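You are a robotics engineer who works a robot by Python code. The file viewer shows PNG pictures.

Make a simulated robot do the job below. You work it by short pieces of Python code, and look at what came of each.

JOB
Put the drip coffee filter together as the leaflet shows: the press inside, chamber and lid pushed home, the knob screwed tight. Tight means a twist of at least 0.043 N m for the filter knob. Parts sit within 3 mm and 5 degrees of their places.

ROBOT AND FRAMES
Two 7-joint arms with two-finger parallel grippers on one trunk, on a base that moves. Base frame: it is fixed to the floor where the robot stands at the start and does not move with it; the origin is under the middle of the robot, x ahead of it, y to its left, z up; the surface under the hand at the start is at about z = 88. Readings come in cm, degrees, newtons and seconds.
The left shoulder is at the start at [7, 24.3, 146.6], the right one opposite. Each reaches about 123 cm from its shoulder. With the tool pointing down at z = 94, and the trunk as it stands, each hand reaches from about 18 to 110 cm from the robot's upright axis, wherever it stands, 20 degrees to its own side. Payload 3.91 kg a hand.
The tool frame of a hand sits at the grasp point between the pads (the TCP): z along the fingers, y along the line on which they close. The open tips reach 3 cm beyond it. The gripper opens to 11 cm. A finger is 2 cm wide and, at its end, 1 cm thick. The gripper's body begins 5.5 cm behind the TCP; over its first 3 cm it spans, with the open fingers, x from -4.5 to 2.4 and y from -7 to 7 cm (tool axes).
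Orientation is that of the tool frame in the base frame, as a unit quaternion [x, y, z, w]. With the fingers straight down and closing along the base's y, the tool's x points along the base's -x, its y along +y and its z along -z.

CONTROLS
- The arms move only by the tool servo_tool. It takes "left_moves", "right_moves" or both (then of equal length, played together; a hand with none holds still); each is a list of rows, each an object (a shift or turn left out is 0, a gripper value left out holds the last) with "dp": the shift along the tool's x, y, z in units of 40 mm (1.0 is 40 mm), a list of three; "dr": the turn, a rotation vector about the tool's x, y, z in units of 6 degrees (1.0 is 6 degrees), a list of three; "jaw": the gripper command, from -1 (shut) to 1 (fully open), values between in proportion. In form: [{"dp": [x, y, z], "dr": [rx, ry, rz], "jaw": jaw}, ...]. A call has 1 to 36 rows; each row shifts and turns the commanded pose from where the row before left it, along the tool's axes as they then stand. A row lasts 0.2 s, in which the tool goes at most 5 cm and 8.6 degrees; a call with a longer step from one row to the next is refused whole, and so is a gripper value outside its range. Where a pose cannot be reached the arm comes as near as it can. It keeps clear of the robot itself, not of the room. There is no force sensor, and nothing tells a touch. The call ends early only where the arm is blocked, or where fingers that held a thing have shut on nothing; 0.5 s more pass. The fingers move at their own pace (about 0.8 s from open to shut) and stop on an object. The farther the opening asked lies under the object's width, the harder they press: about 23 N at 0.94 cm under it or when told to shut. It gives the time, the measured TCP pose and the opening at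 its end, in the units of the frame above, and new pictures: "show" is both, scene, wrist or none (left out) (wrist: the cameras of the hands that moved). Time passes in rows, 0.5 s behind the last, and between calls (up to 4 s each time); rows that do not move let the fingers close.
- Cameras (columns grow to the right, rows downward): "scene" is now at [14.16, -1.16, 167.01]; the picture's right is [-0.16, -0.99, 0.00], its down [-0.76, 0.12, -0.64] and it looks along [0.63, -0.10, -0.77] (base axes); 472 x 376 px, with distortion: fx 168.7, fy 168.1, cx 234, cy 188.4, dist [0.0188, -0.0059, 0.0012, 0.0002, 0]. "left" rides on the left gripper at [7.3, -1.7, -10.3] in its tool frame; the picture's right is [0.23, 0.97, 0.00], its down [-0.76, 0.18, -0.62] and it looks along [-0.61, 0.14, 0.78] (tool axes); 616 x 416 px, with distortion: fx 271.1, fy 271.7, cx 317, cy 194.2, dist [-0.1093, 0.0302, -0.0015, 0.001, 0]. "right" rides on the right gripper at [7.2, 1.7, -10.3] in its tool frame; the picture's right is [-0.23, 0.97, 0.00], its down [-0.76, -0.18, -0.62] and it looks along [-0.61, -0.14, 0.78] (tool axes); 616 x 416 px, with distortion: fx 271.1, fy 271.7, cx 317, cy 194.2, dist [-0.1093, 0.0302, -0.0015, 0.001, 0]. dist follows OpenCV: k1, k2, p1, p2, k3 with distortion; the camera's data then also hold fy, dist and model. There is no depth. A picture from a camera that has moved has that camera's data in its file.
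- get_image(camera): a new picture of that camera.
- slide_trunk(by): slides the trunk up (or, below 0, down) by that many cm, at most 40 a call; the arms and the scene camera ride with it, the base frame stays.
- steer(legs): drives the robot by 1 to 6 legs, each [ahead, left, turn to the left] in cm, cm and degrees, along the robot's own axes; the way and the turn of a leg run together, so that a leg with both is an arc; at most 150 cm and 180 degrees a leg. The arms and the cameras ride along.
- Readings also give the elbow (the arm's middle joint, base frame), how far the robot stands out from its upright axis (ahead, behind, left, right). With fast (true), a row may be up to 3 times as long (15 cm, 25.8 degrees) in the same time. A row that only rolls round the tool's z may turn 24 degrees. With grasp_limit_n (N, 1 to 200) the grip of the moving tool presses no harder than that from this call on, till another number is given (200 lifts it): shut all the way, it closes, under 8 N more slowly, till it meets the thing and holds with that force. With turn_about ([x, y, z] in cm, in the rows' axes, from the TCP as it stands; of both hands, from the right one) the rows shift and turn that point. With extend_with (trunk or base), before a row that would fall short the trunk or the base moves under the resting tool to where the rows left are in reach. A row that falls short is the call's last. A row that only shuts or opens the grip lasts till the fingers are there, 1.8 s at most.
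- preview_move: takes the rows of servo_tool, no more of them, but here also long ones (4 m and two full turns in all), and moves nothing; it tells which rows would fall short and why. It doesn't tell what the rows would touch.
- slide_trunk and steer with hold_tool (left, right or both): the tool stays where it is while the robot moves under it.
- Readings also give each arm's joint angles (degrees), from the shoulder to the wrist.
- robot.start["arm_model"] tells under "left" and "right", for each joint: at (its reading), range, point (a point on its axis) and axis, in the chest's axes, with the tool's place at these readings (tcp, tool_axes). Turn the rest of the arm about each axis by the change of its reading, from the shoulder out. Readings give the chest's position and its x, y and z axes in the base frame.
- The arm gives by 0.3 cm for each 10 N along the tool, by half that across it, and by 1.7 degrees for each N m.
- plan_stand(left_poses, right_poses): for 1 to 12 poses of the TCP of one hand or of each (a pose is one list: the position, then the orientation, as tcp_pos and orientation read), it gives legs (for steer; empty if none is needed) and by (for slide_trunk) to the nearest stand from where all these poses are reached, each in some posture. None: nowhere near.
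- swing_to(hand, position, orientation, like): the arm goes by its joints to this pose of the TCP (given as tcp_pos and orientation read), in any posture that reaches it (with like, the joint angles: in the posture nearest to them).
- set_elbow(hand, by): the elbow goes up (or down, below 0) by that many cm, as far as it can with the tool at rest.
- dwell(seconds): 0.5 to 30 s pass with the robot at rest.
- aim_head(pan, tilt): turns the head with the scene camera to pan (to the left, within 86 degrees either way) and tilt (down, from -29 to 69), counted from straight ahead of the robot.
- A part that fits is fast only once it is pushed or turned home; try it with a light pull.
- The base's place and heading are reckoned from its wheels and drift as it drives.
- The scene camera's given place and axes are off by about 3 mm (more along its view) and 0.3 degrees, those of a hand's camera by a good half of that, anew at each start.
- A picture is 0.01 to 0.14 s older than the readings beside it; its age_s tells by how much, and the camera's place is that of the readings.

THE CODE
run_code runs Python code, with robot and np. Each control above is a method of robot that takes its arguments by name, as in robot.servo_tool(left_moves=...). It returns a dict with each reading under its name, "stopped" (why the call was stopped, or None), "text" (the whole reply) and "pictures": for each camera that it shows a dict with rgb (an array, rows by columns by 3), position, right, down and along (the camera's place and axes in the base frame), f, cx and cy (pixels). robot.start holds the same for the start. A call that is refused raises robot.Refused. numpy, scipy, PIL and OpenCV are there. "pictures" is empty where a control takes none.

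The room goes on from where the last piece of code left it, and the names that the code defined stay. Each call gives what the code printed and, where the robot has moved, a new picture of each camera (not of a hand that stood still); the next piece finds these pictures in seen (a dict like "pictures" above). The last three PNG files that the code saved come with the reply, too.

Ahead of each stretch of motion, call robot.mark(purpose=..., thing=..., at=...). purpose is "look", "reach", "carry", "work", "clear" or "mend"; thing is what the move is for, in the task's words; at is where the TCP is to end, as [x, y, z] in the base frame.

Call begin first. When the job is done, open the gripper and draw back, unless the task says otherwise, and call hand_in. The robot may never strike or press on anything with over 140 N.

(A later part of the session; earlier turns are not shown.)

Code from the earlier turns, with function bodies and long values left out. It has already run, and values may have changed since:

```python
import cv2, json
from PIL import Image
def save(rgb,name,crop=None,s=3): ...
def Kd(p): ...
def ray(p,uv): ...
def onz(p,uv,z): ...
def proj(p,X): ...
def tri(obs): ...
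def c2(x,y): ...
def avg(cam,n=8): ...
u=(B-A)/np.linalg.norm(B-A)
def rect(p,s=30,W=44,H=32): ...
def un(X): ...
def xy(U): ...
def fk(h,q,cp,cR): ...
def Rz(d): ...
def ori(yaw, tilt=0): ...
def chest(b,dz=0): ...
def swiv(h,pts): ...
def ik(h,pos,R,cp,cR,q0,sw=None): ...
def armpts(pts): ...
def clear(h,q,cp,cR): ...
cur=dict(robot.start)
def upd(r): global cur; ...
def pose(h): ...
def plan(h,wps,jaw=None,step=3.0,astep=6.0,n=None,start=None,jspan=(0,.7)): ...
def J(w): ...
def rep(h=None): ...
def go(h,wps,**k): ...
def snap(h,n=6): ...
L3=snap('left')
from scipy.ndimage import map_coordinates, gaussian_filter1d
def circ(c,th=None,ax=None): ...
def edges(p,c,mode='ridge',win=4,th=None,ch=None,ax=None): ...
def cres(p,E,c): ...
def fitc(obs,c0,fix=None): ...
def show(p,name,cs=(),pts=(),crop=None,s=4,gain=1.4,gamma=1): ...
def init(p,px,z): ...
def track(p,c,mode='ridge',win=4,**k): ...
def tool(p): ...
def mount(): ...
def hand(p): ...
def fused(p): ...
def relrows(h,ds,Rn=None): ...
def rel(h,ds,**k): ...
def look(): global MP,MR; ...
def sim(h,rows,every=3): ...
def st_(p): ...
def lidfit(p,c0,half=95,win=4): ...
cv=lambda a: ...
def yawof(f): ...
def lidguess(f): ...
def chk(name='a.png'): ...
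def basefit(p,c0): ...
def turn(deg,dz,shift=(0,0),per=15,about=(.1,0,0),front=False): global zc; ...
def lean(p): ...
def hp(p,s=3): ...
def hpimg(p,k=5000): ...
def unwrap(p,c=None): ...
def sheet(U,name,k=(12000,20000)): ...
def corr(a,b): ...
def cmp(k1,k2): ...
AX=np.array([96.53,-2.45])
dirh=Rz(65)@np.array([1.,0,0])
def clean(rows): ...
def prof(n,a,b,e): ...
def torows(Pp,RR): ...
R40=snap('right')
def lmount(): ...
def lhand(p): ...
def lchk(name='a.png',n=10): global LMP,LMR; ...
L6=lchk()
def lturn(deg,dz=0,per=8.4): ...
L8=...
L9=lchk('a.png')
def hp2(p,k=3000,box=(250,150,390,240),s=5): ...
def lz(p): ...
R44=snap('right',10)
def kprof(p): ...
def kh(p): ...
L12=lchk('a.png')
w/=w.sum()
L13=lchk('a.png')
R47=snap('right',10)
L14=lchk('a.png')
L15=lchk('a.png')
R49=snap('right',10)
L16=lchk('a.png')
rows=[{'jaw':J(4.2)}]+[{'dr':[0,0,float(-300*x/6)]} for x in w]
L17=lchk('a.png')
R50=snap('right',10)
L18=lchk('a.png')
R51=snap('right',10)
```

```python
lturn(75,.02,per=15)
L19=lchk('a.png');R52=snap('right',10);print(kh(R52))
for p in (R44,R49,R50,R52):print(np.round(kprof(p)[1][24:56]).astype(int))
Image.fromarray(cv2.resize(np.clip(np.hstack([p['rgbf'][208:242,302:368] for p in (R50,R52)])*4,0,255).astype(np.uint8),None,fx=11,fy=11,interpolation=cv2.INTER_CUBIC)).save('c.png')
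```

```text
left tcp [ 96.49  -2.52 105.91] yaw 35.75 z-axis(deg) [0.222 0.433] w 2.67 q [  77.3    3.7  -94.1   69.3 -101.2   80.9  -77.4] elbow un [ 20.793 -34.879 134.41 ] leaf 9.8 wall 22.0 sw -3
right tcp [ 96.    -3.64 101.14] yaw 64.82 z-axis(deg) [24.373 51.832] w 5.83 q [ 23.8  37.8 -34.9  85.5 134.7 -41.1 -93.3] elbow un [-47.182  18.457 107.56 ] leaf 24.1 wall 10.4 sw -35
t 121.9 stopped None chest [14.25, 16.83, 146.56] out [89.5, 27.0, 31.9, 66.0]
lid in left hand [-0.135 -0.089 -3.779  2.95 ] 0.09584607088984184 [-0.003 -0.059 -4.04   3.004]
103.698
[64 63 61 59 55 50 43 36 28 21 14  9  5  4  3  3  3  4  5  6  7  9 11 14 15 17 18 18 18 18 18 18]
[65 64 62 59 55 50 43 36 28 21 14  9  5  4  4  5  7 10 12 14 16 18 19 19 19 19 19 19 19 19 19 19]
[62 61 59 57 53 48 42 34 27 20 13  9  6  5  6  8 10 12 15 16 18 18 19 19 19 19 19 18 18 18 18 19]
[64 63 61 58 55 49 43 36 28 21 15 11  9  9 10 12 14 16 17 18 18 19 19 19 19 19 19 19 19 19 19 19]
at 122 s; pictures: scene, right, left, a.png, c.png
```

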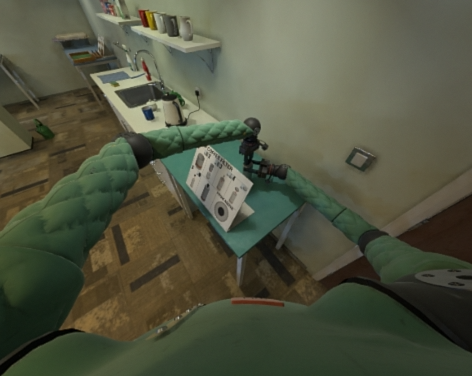

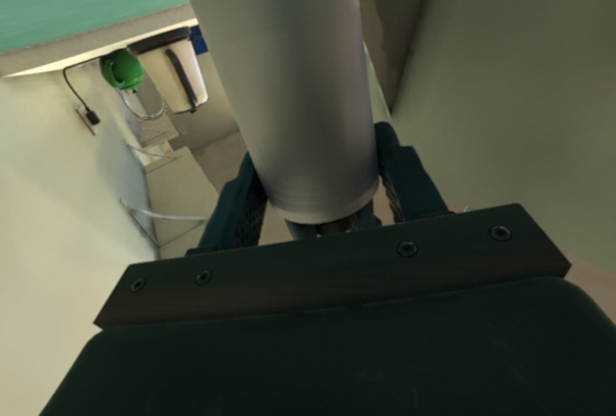

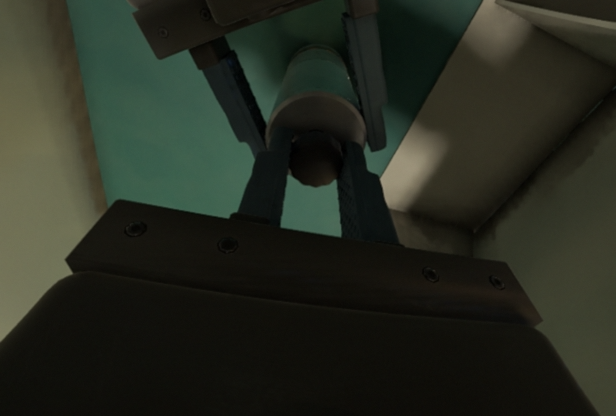

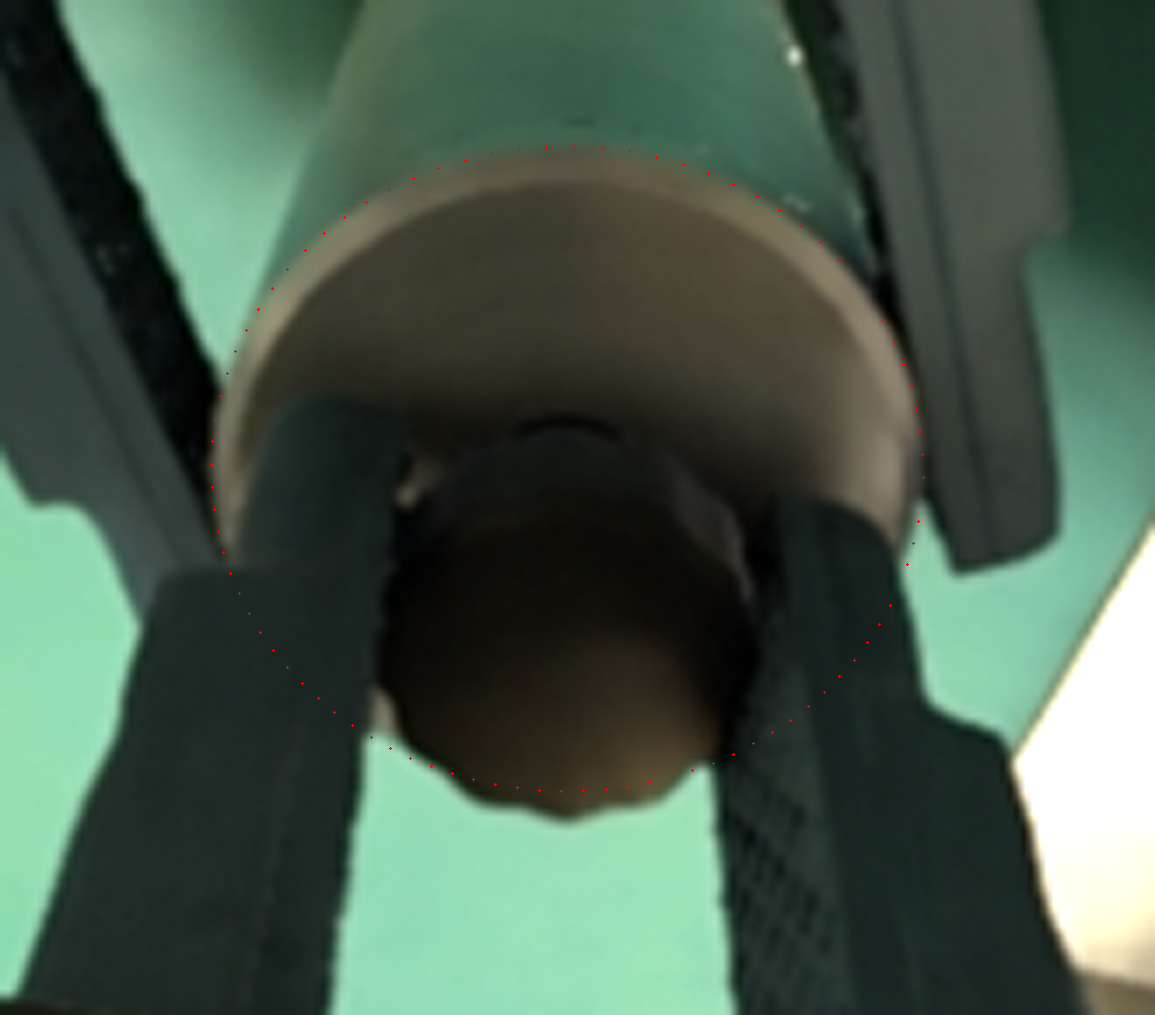

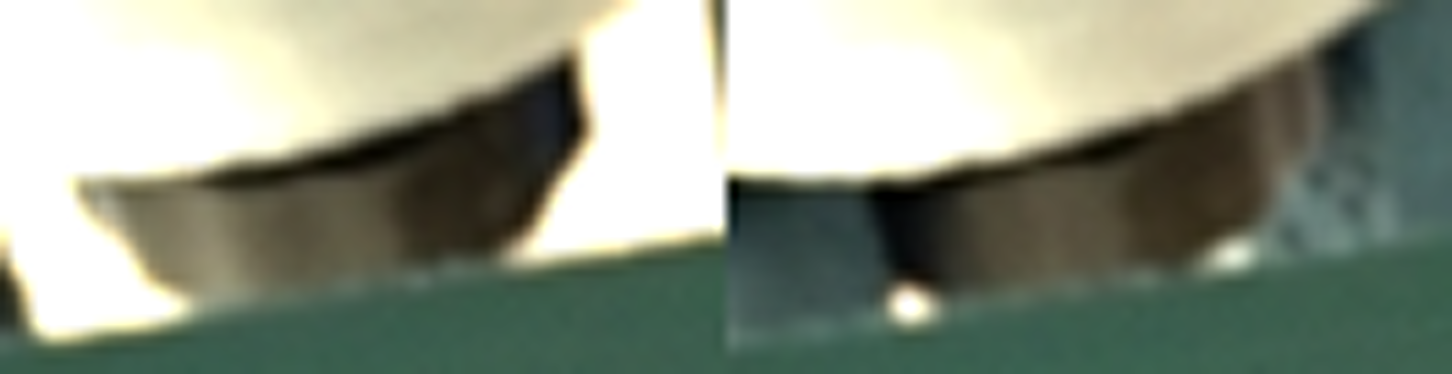

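```python
lturn(91,.02,per=15)
L20=lchk('a.png')
```

```text
left tcp [ 96.48  -2.57 105.89] yaw -55.28 z-axis(deg) [0.053 0.101] w 2.67 q [  79.6    3.5  -97.8   69.3  -97.5   78.2 -168.1] elbow un [ 20.98  -34.542 136.29 ] leaf 10.3 wall 22.1 sw 1
right tcp [ 96.01  -3.6  101.14] yaw 64.86 z-axis(deg) [24.333 51.849] w 5.83 q [ 23.9  37.9 -35.   85.5 134.6 -41.  -93.2] elbow un [-46.476  18.733 107.71 ] leaf 24.2 wall 10.4 sw -35
t 123.8 stopped None chest [14.26, 16.83, 146.57] out [89.8, 27.0, 31.9, 66.0]
lid in left hand [-0.116 -0.086 -3.845  2.95 ] 0.09240316749976588 [-0.028 -0.067 -4.02   2.986]
at 124 s; pictures: scene, left, a.png
```

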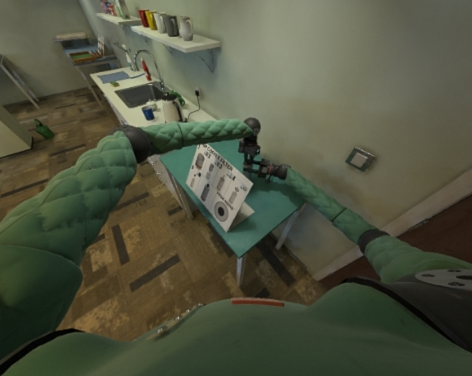

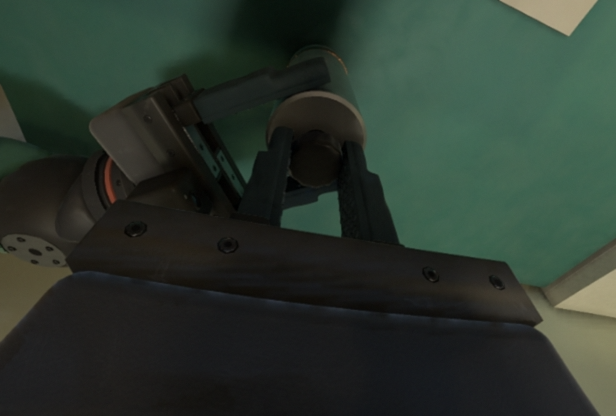

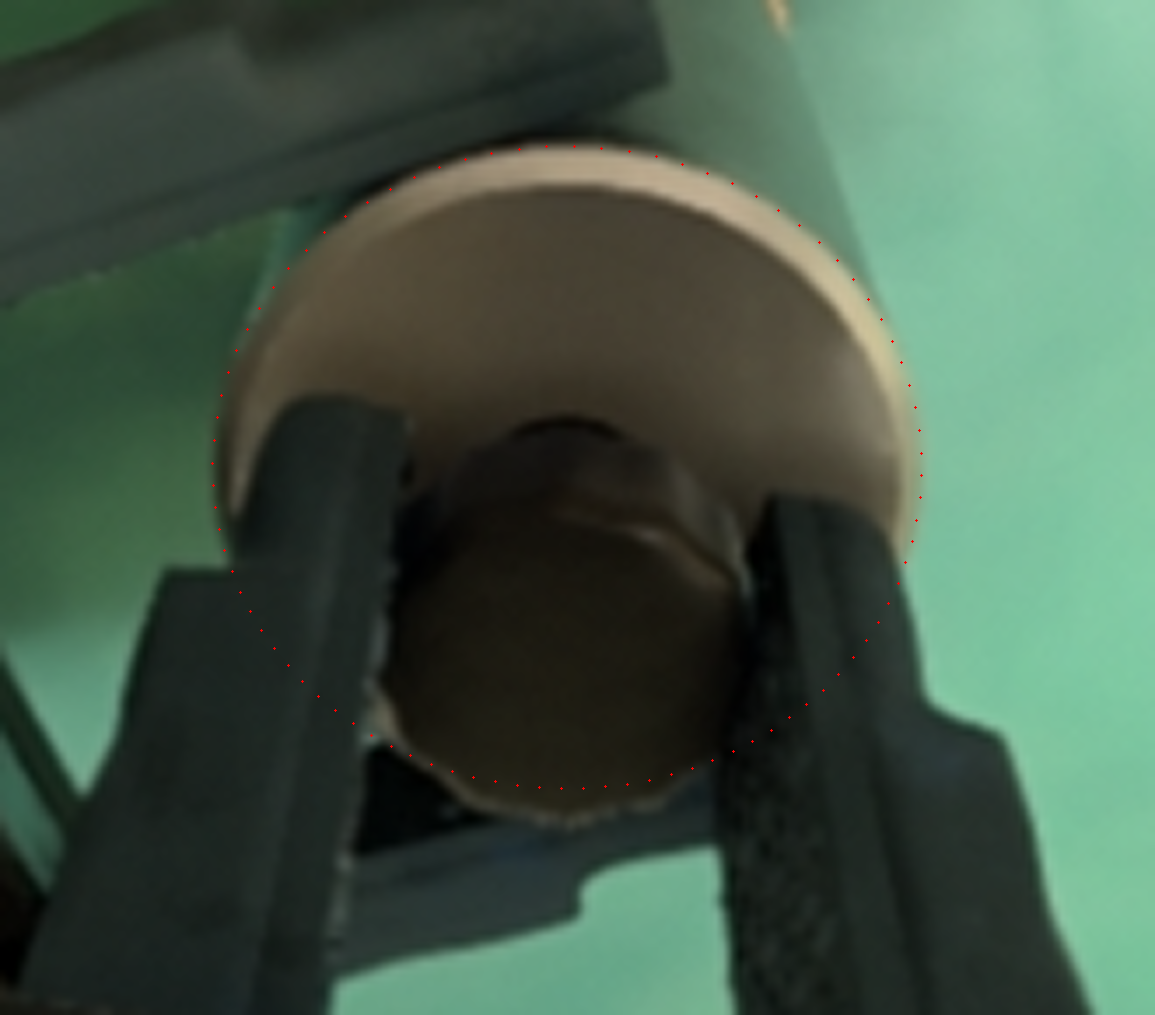

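```python
for nm,p in (('338',L6),('383',L8),('458',L9),('653',L12),('653',L13),('758',L14),('958',L16),('958',L17),('1093',L18),('1259',L20)):
    h=lhand(p);zr=101.87+.2-p['tcp'][2];c=np.array([0,-.08,zr,2.95])
    for w_ in(4,2):
        E=edges(h,c,'down',w_,th=np.radians(np.linspace(130,250,100)),ch=[1,-.75,0]);c,e=fitc([(h,E)],c,{2:zr,3:2.95})
    En=edges(h,[c[0],c[1],zr+.4,.9],'up',3,th=np.radians(np.linspace(180,205,15)),ch=[1,1,1]);cn,e=fitc([(h,En)],[c[0],c[1],zr+.4,.9],{0:c[0],1:c[1],3:.9})
    print(nm,c,'neck bottom over ring',round(cn[2]-zr,3))
im=rect(L3,s=80)[1460:1900,1400:1820];Image.fromarray(im).resize((1260,1320),Image.BICUBIC).save('a.png')
```

```text
338 [-0.001 -0.004 -4.18   2.95 ] neck bottom over ring 0.518
383 [-0.036 -0.095 -4.11   2.95 ] neck bottom over ring 0.485
458 [-0.046 -0.087 -4.08   2.95 ] neck bottom over ring 0.455
653 [-0.045 -0.1   -4.     2.95 ] neck bottom over ring 0.428
653 [-0.115 -0.067 -3.98   2.95 ] neck bottom over ring 0.432
758 [-0.067 -0.072 -4.08   2.95 ] neck bottom over ring 0.436
958 [-0.093 -0.089 -3.92   2.95 ] neck bottom over ring 0.358
958 [-0.026 -0.14  -3.92   2.95 ] neck bottom over ring 0.371
1093 [-0.109 -0.088 -3.9    2.95 ] neck bottom over ring 0.298
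1259 [-0.123 -0.091 -3.82   2.95 ] neck bottom over ring 0.272
at 124 s; pictures: a.png
```

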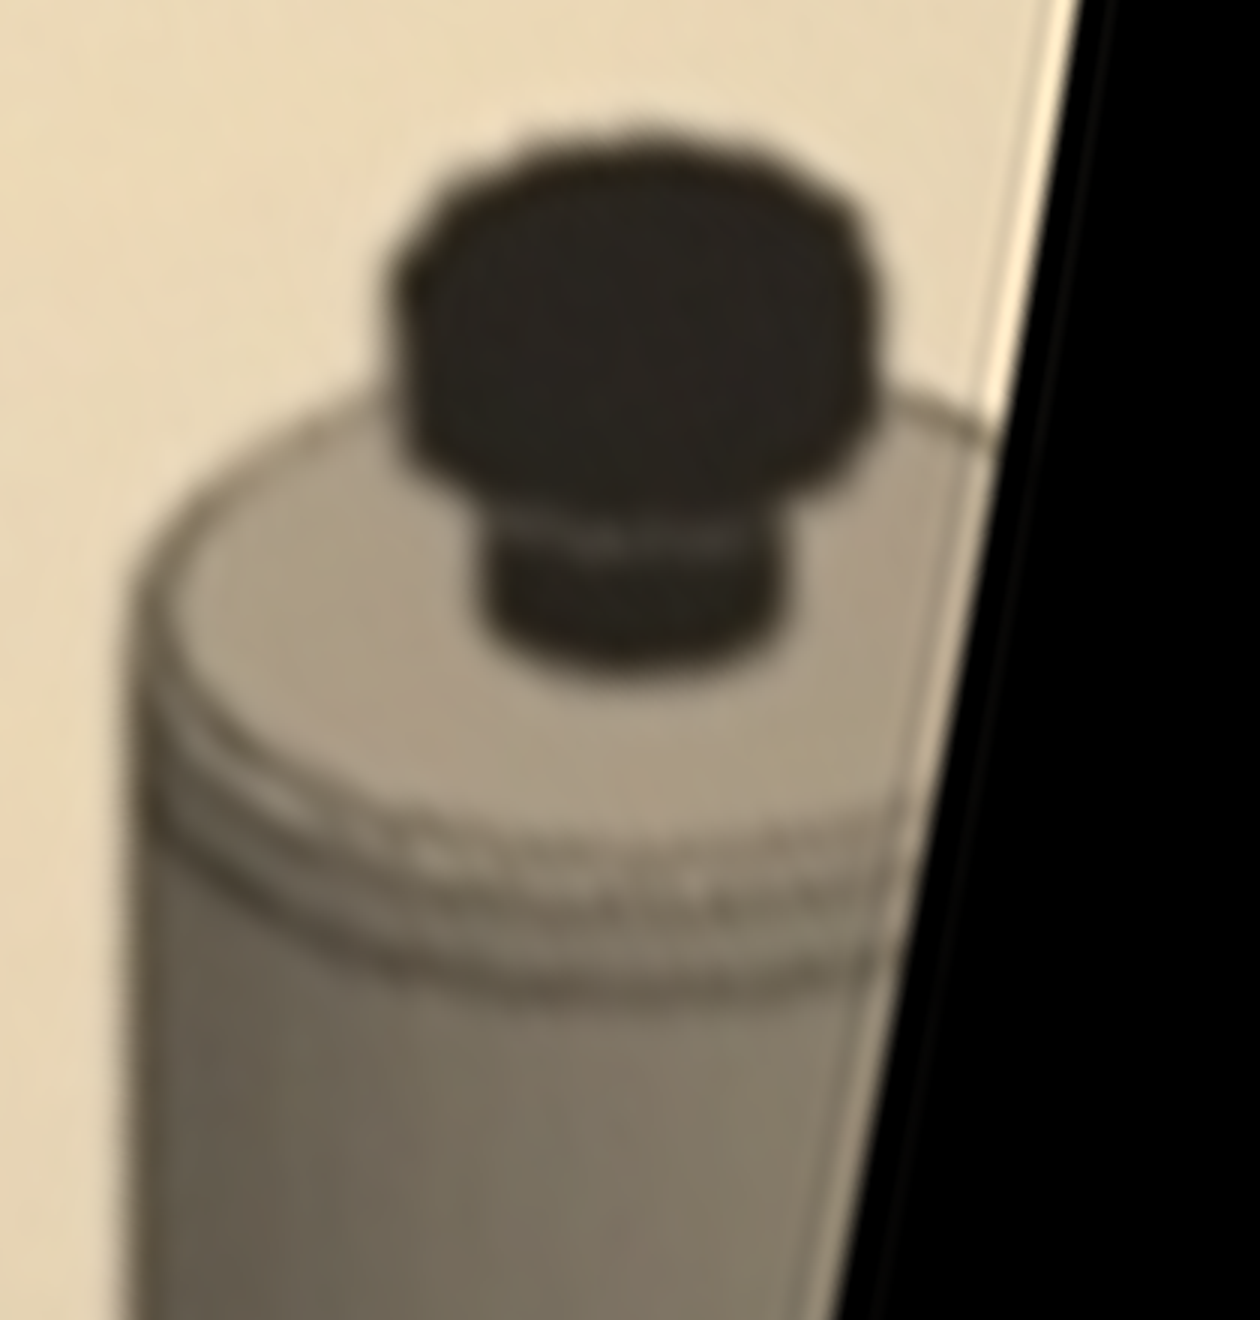

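```python
w2=np.r_[.35,.7,np.ones(13),.7,.35];w2/=w2.sum()
rows=[{'jaw':J(4.2)}]+[{'dr':[0,0,float(-330*x/6)]} for x in w2]
r=upd(robot.servo_tool(left_moves=rows));rep('left')
L21=lchk('b.png');R53=snap('right',10)
def gap(p):
    h=lhand(p);zr=101.87+.2-p['tcp'][2];c=np.array([0,-.08,zr,2.95])
    for w_ in(4,2):
        E=edges(h,c,'down',w_,th=np.radians(np.linspace(130,250,100)),ch=[1,-.75,0]);c,e=fitc([(h,E)],c,{2:zr,3:2.95})
    En=edges(h,[c[0],c[1],zr+.3,.9],'up',3,th=np.radians(np.linspace(180,205,15)),ch=[1,1,1]);cn,e=fitc([(h,En)],[c[0],c[1],zr+.4,.9],{0:c[0],1:c[1],3:.9})
    print(c,'neck bottom over ring',round(cn[2]-zr,3));return c
c=gap(L21);off=c[:2]-[-.07,-.09]
if np.abs(off).max()<.25:
    r=upd(robot.servo_tool(left_moves=[{'dp':[float(-off[0]/8),float(off[1]/8),0],'jaw':-1},{'jaw':-1}],grasp_limit_n=10));print(cur['left_grip_width'])
    lturn(225,.06,per=15)
    L22=lchk('a.png');gap(L22);R54=snap('right',10)
    Image.fromarray(cv2.resize(np.clip(np.hstack([p['rgbf'][208:242,302:368] for p in (R53,R54)])*4,0,255).astype(np.uint8),None,fx=11,fy=11,interpolation=cv2.INTER_CUBIC)).save('c.png')
```

```text
left tcp [ 96.52  -2.54 105.96] yaw -84.97 z-axis(deg) [-0.254  0.232] w 4.17 q [  66.     2.6  -76.1   68.9 -117.2   92.2  157.8] elbow un [ 17.842 -35.622 125.54 ] leaf 7.1 wall 22.0 sw -23
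t 128.0 stopped None chest [14.14, 16.9, 146.62] out [89.7, 27.0, 31.6, 65.9]
lid in left hand [-0.092 -0.122 -3.841  2.95 ] 0.09431157672973728 [ 0.035 -0.094 -4.09   3.002]
[-0.078 -0.119 -3.89   2.95 ] neck bottom over ring 0.277
2.69
left tcp [ 96.62  -2.59 105.9 ] yaw 50.05 z-axis(deg) [-0.097  0.208] w 2.69 q [  76.9    3.6  -93.6   69.1 -101.3   81.1  -63.3] elbow un [ 20.831 -35.007 134.14 ] leaf 9.7 wall 22.1 sw -3
right tcp [ 96.05  -3.61 101.15] yaw 64.59 z-axis(deg) [24.572 51.737] w 5.83 q [ 23.8  37.8 -34.9  85.4 134.7 -40.7 -93.1] elbow un [-46.604  18.372 107.71 ] leaf 24.1 wall 10.5 sw -35
t 133.2 stopped None chest [14.16, 16.92, 146.58] out [89.7, 27.0, 31.9, 65.9]
lid in left hand [-0.005 -0.089 -3.798  2.95 ] 0.10176338047156637 [ 0.114 -0.062 -4.03   2.998]
[ 0.003 -0.082 -3.83   2.95 ] neck bottom over ring 0.2
at 133 s; pictures: scene, right, left, b.png, a.png, c.png
```

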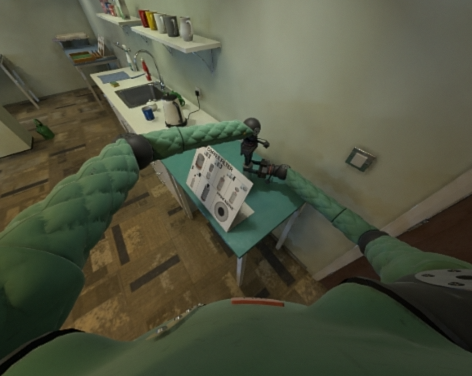

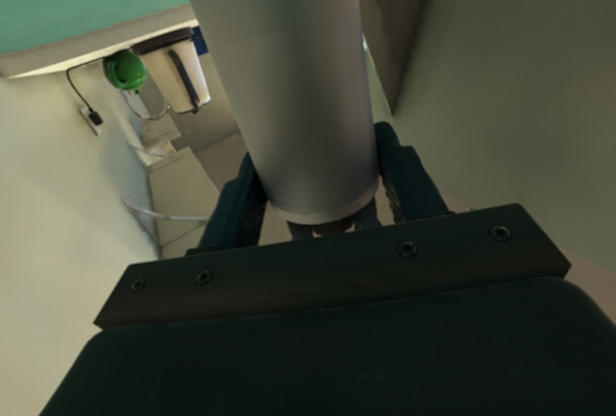

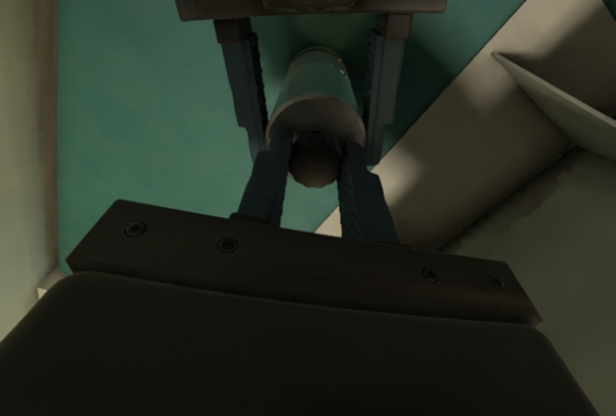

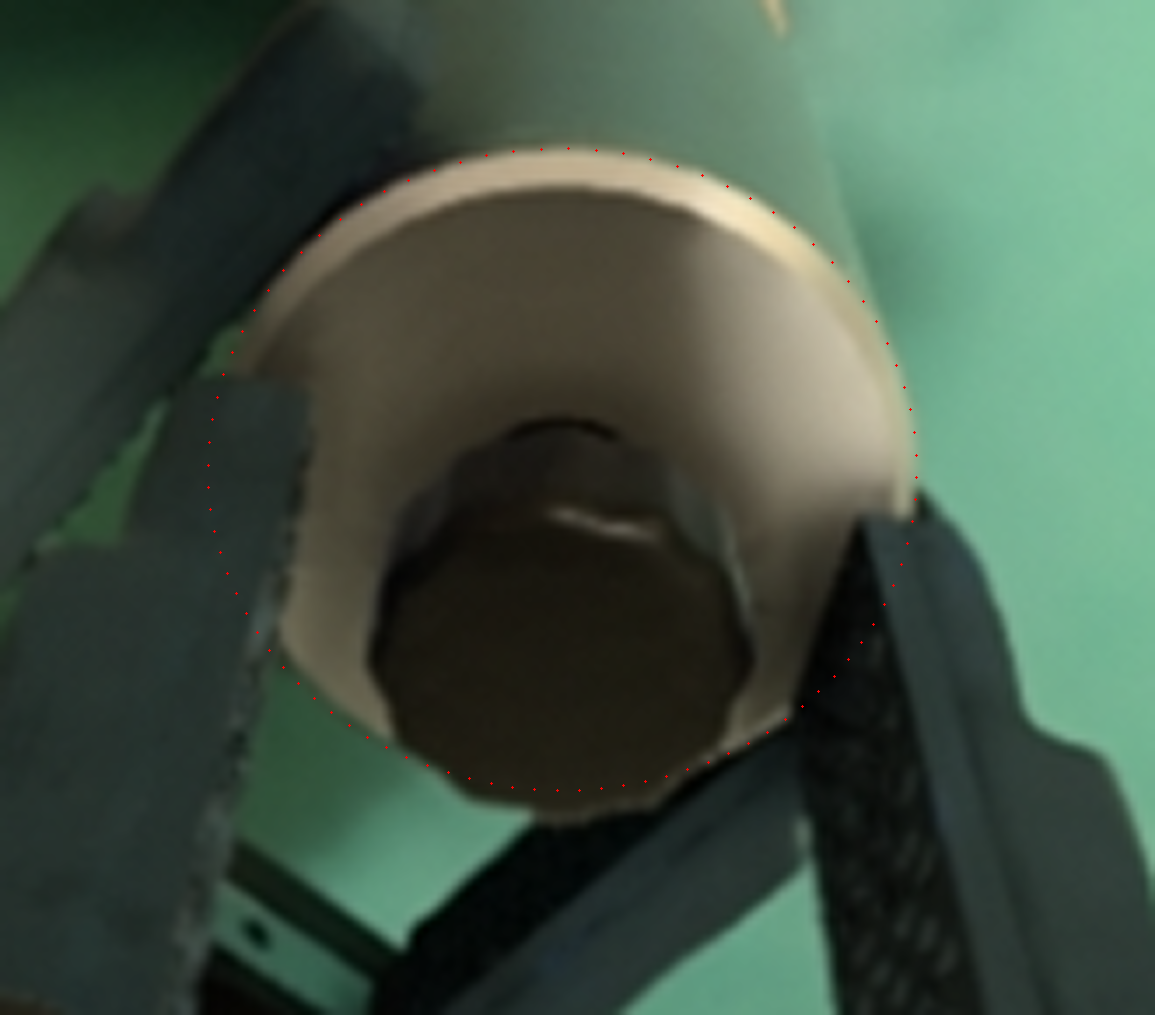

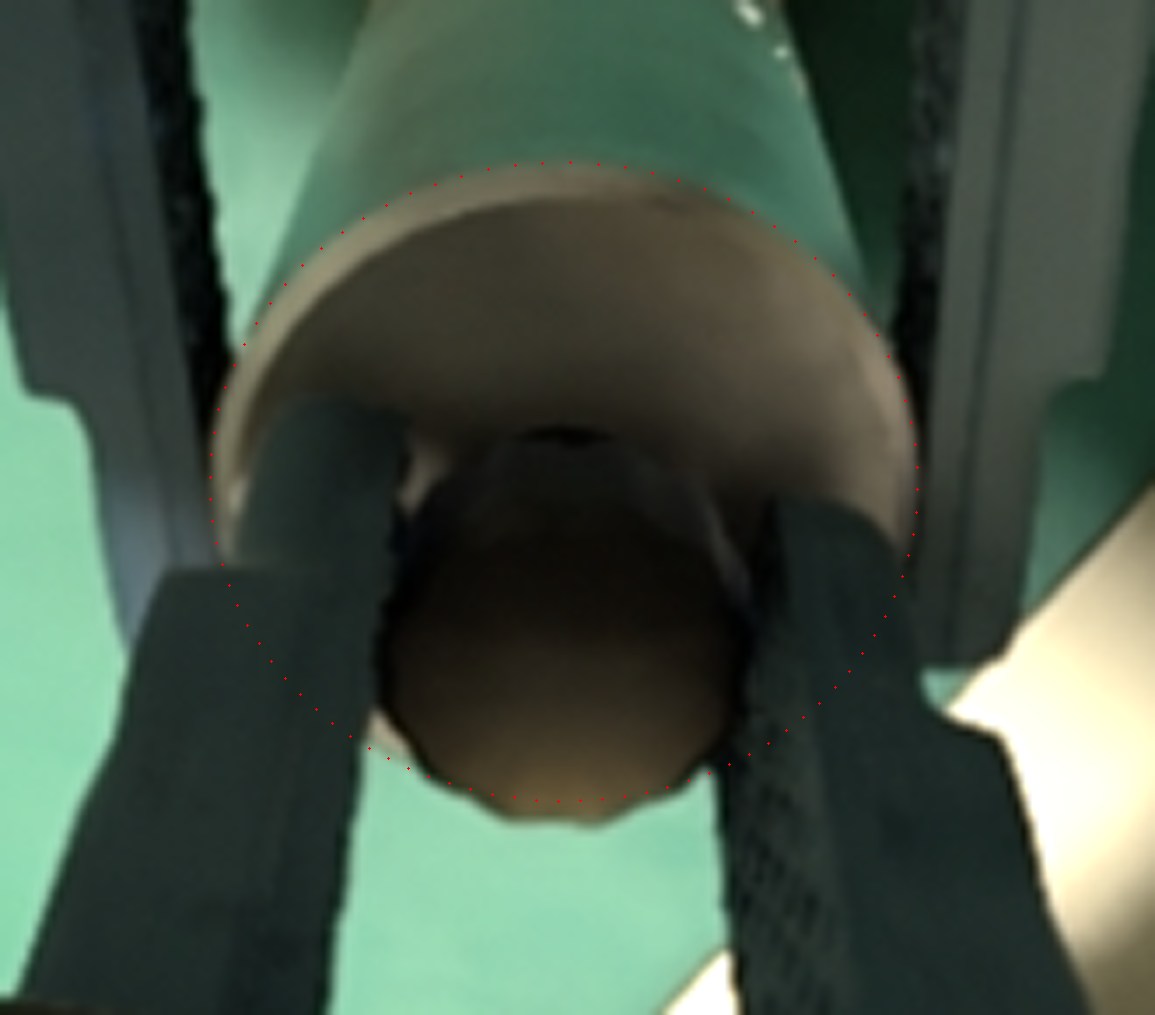

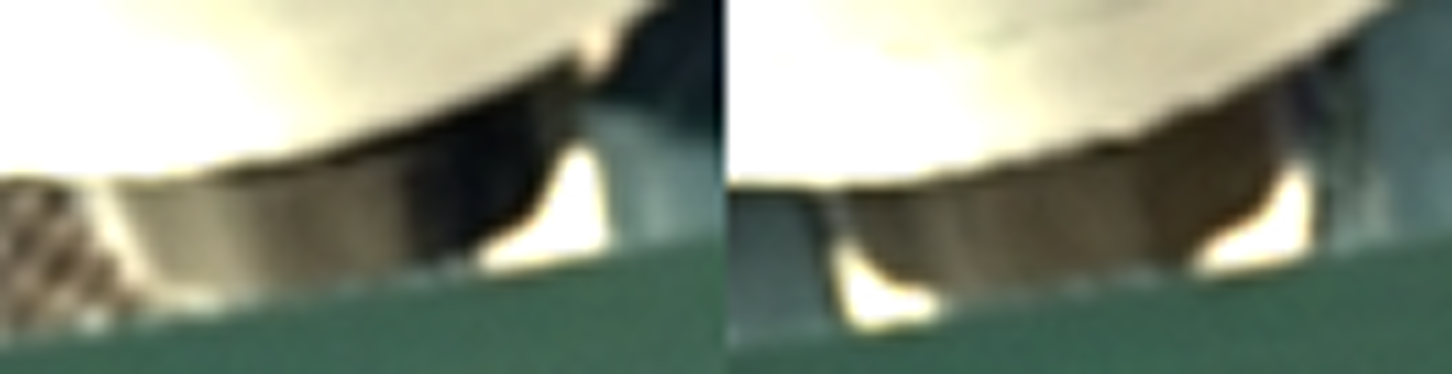

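```python
Image.fromarray(cv2.resize(np.clip(np.vstack([p['rgbf'][165:240,250:400] for p in (R53,R54)])*2.3,0,255).astype(np.uint8),None,fx=8,fy=8,interpolation=cv2.INTER_CUBIC)).save('a.png')
def col(p,x0=305,x1=320): return np.round(p['rgbf'][205:230,x0:x1].mean((1,2))).astype(int)
for p in (R40,R44,R53,R54):print(col(p))
def sil(p):
    o=[]
    for y in (20,100):
        g=p['rgbf'][y].sum(1);x=int(190+(y)*.385);d=np.gradient(gaussian_filter1d(np.interp(np.arange(x-8,x+10,.1),np.arange(616),g),5));o.append(x-8+.1*np.abs(d).argmax())
    return o
print([sil(p) for p in (R40,R53,R54)])
```

```text
[69 69 70 71 72 74 75 78 85 90 91 92 92 93 94 95 96 93 73 42 28 34 39 39 40]
[66 66 67 68 69 70 72 75 81 86 88 88 89 90 91 92 93 88 64 29  8  8 10 11 11]
[69 69 70 71 72 73 75 78 85 89 91 92 93 93 95 95 96 91 70 43 34 36 37 39 39]
[66 66 67 68 69 71 71 72 74 82 87 88 88 89 90 91 91 91 83 49 18 14 16 16 18]
[[np.float64(197.2), np.float64(228.2)], [np.float64(196.8), np.float64(228.3)], [np.float64(196.8), np.float64(228.4)]]
at 133 s; pictures: a.png
```

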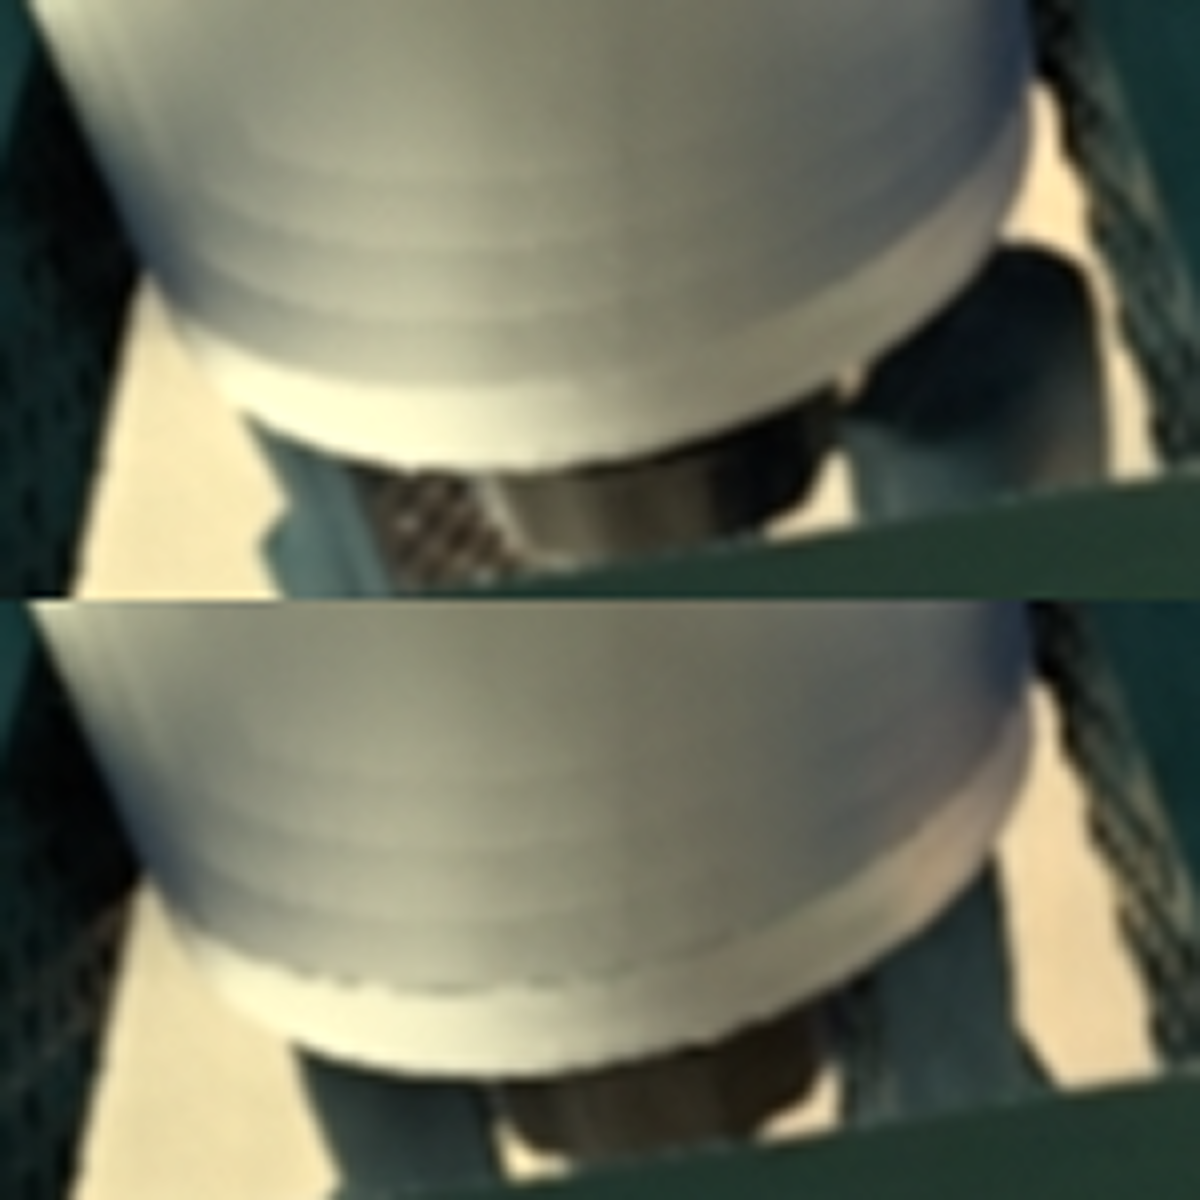

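```python
def phase(p):
    h=lhand(p);E=edges(h,[0,-.08,-1.45,1.37],'up',4,th=np.radians(np.linspace(-35,60,80)),ch=[0,1,0]);c,_=fitc([(h,E)],[0,-.08,-1.45,1.37],{2:-1.45,3:1.37})
    X=onz(h,E,c[2])[:,:2]-c[:2];a=np.arctan2(X[:,1],X[:,0]);r_=np.linalg.norm(X,axis=1)
    k=np.linalg.lstsq(np.c_[np.cos(12*a),np.sin(12*a),a*0+1,a,a*a],r_,rcond=None)[0];ph=np.degrees(np.arctan2(k[1],k[0]))/12
    return round(ph%30,1),round((ph+yawof(p))%30,1)
lturn(15,0)
L23=lchk('a.png');gap(L23);R55=snap('right',10)
print('knob angle (in hand, in room) mod 30:',[phase(p) for p in (L15,L19,L22,L23)])
Image.fromarray(cv2.resize(np.clip(np.vstack([p['rgbf'][165:240,250:400] for p in (R54,R55)])*2.6,0,255).astype(np.uint8),None,fx=8,fy=8,interpolation=cv2.INTER_CUBIC)).save('c.png')
```

```text
left tcp [ 96.65  -2.56 105.9 ] yaw 35.02 z-axis(deg) [-0.172  0.546] w 2.69 q [  77.4    3.5  -94.4   68.9 -100.5   80.8  -78.3] elbow un [ 21.196 -34.476 134.46 ] leaf 9.8 wall 22.0 sw -2
right tcp [ 96.04  -3.61 101.12] yaw 64.64 z-axis(deg) [24.532 51.754] w 5.83 q [ 23.8  37.8 -35.   85.5 134.6 -40.6 -93. ] elbow un [-46.604  18.372 107.71 ] leaf 24.0 wall 10.6 sw -35
t 134.3 stopped None chest [14.15, 16.91, 146.58] out [89.7, 27.0, 31.9, 65.9]
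lid in left hand [-0.035 -0.085 -3.81   2.95 ] 0.11620568824692512 [ 0.078 -0.06  -4.03   2.996]
[-0.03  -0.078 -3.83   2.95 ] neck bottom over ring 0.161
knob angle (in hand, in room) mod 30: [(np.float64(13.1), np.float64(23.8)), (np.float64(13.0), np.float64(18.7)), (np.float64(25.0), np.float64(15.0)), (np.float64(10.0), np.float64(15.0))]
at 134 s; pictures: scene, left, a.png, c.png
```

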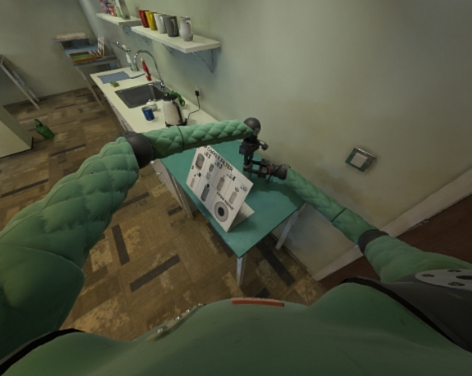

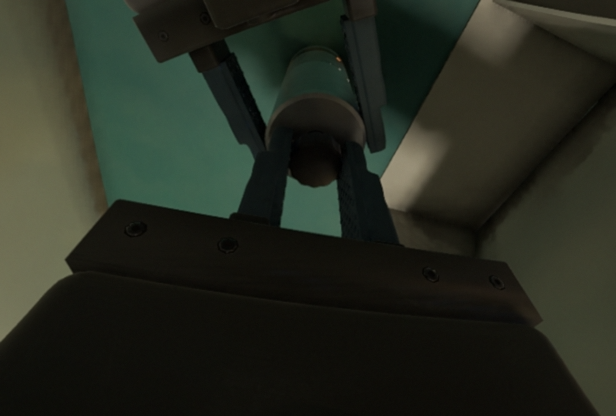

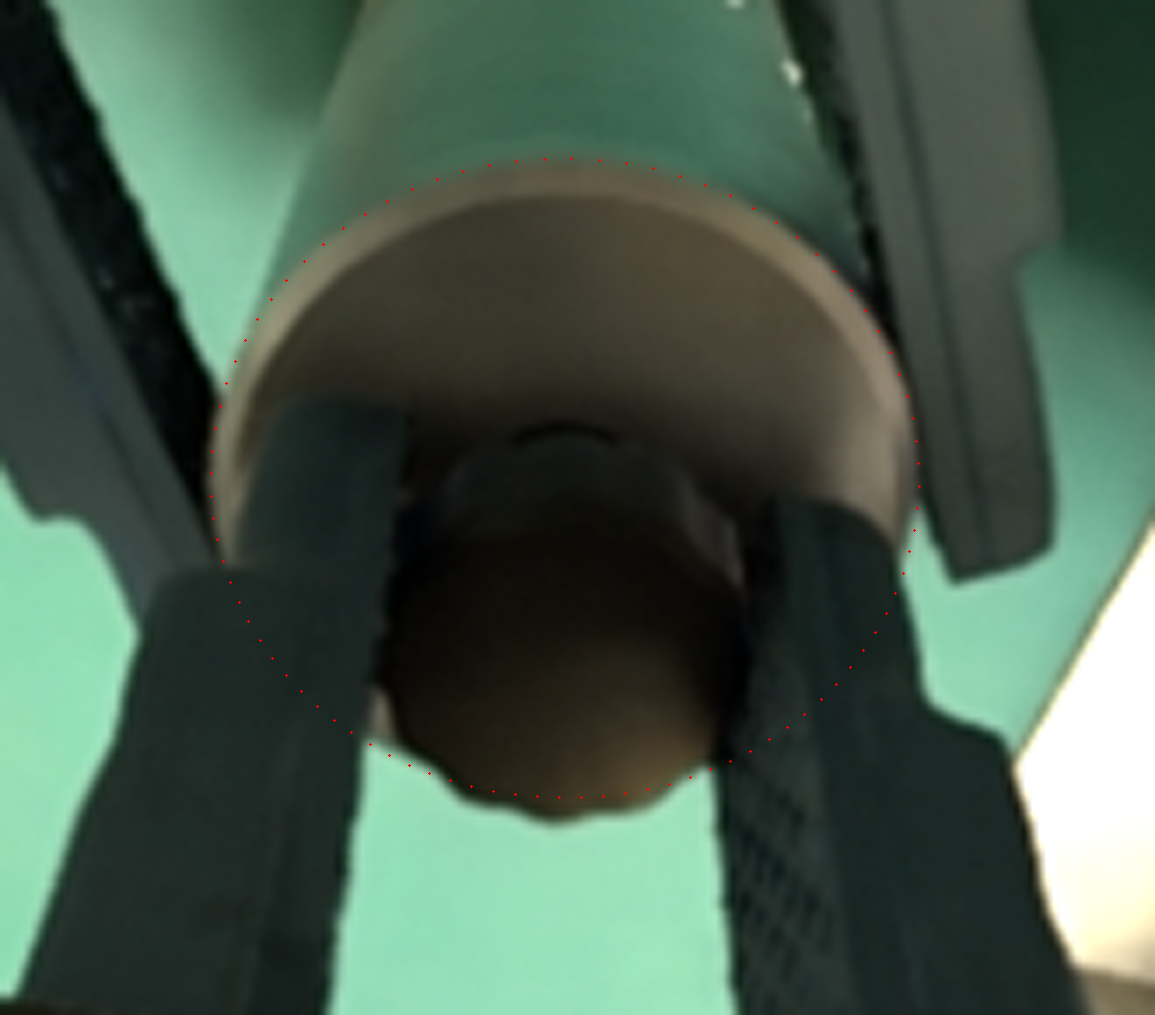

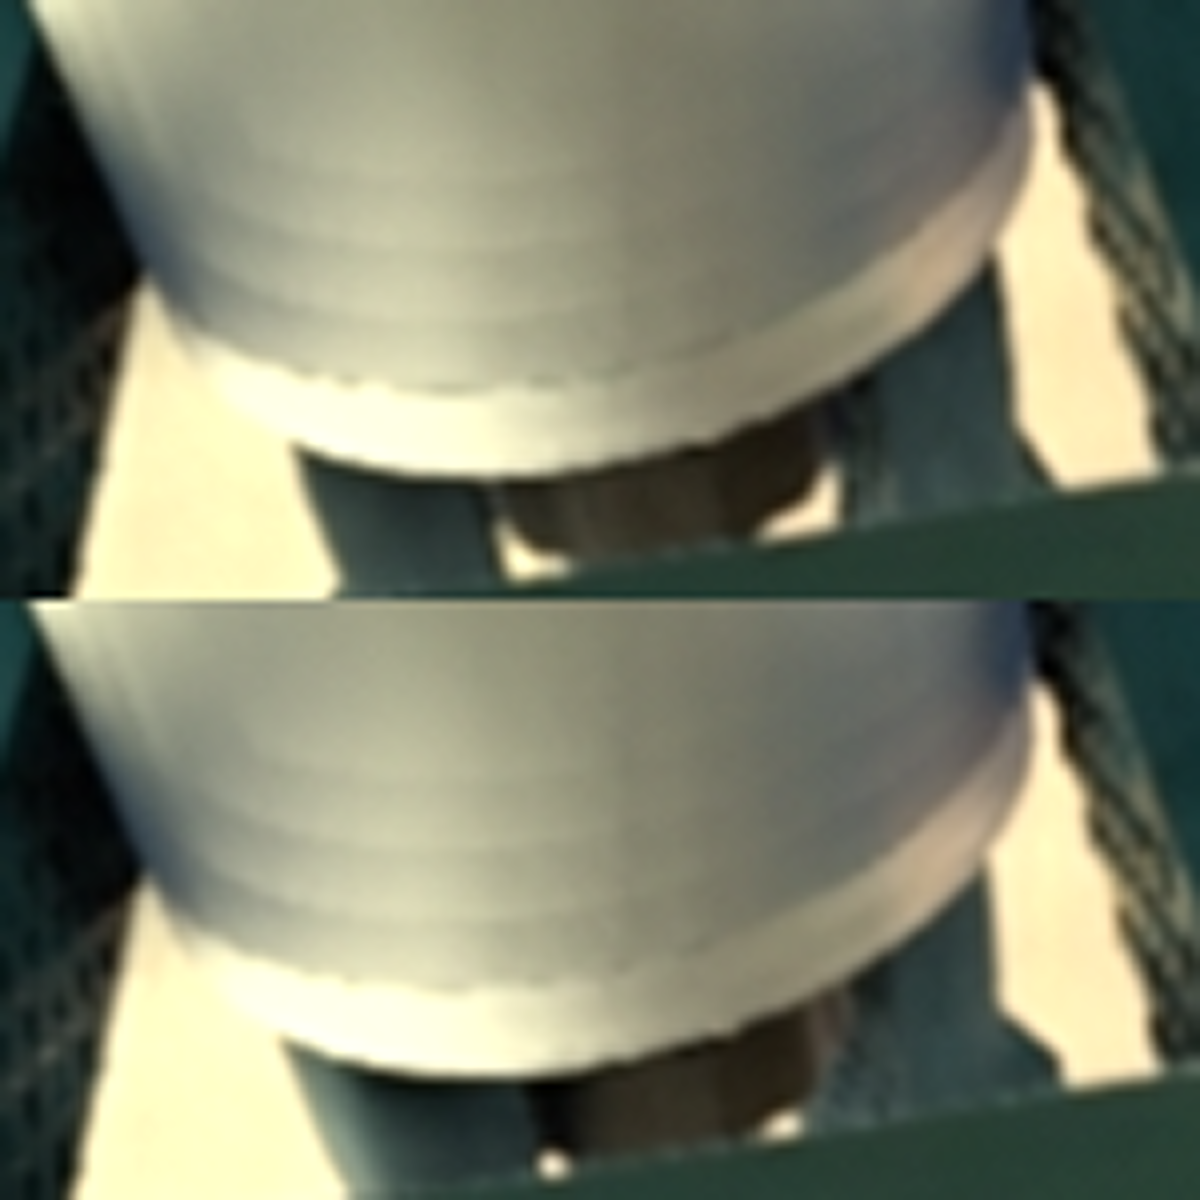

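```python
tR,RR_=pose('right');tL,RL=pose('left')
endR=tR-7*dirh-7*u
rr=plan('right',[(tR-6.5*dirh,None),(endR,None)],n=9);ll=plan('left',[(tL+[0,0,15],None)],n=9)
sim('right',rr,4);print(robot.preview_move(right_moves=rr,left_moves=ll)['text'])
robot.mark(purpose='clear',thing='drip coffee filter',at=[float(x) for x in endR])
r=upd(robot.servo_tool(left_moves=[{'jaw':J(6)},{}]+ll,right_moves=[{},{'jaw':J(9.5)}]+rr));rep()
R56=snap('right',10);L24=snap('left',10);S5=snap('scene')
show(fused(R56),'a.png',[[*AX,101.87+.14,2.95],[*AX,101.25+.14,2.95],[*AX,93.97+.14,2.95]],crop=(130,0,400,180),s=5,gain=1.7)
show(L24,'b.png',[[*AX,101.87,2.95]],crop=(240,10,400,130),s=7,gain=1.9)
show(S5,'c.png',[np.array([[71.68,.89,114.25],[64.33,13.75,88],[101.22,34.84,88]])],crop=(160,60,400,270),s=5,gain=1.6)
```

```text
0 [ 18.4  16.5 101.1] [ 24.  37. -35.  83. 135. -42. -93.] err 0.00 hand-leaf 15.0 arm-leaf 24.9 wall 9.6 sw -35 [-46.1  18.7 107.3]
4 [ 12.3  20.1 101.1] [ 20.  42. -31.  86. 138. -45. -95.] err 0.00 hand-leaf 18.1 arm-leaf 28.6 wall 6.0 sw -31 [-51.6  20.  108.5]
8 [  6.2  20.  101.1] [ 13.  47. -29.  92. 142. -44. -98.] err 0.00 hand-leaf 18.1 arm-leaf 29.7 wall 6.1 sw -26 [-57.7  20.6 110.1]
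every row is in reach
left tcp [ 96.51  -2.49 120.92] yaw 34.55 z-axis(deg) [-0.28   0.513] w 5.96 q [ 85.4   5.3 -89.7  73.9 -94.7  88.7 -76.8] elbow un [ 22.454 -35.669 142.44 ] leaf 22.8 wall 22.2 sw -2
right tcp [ 86.89 -13.58 101.07] yaw 64.93 z-axis(deg) [24.271 51.88 ] w 9.53 q [ 11.5  46.7 -26.3  93.3 140.5 -44.5 -97. ] elbow un [-58.486  19.412 109.84 ] leaf 29.5 wall 6.4 sw -27
t 137.8 stopped None chest [14.03, 16.84, 146.66] out [89.4, 27.0, 32.7, 72.6]
at 138 s; pictures: scene, right, left, a.png, b.png, c.png
```

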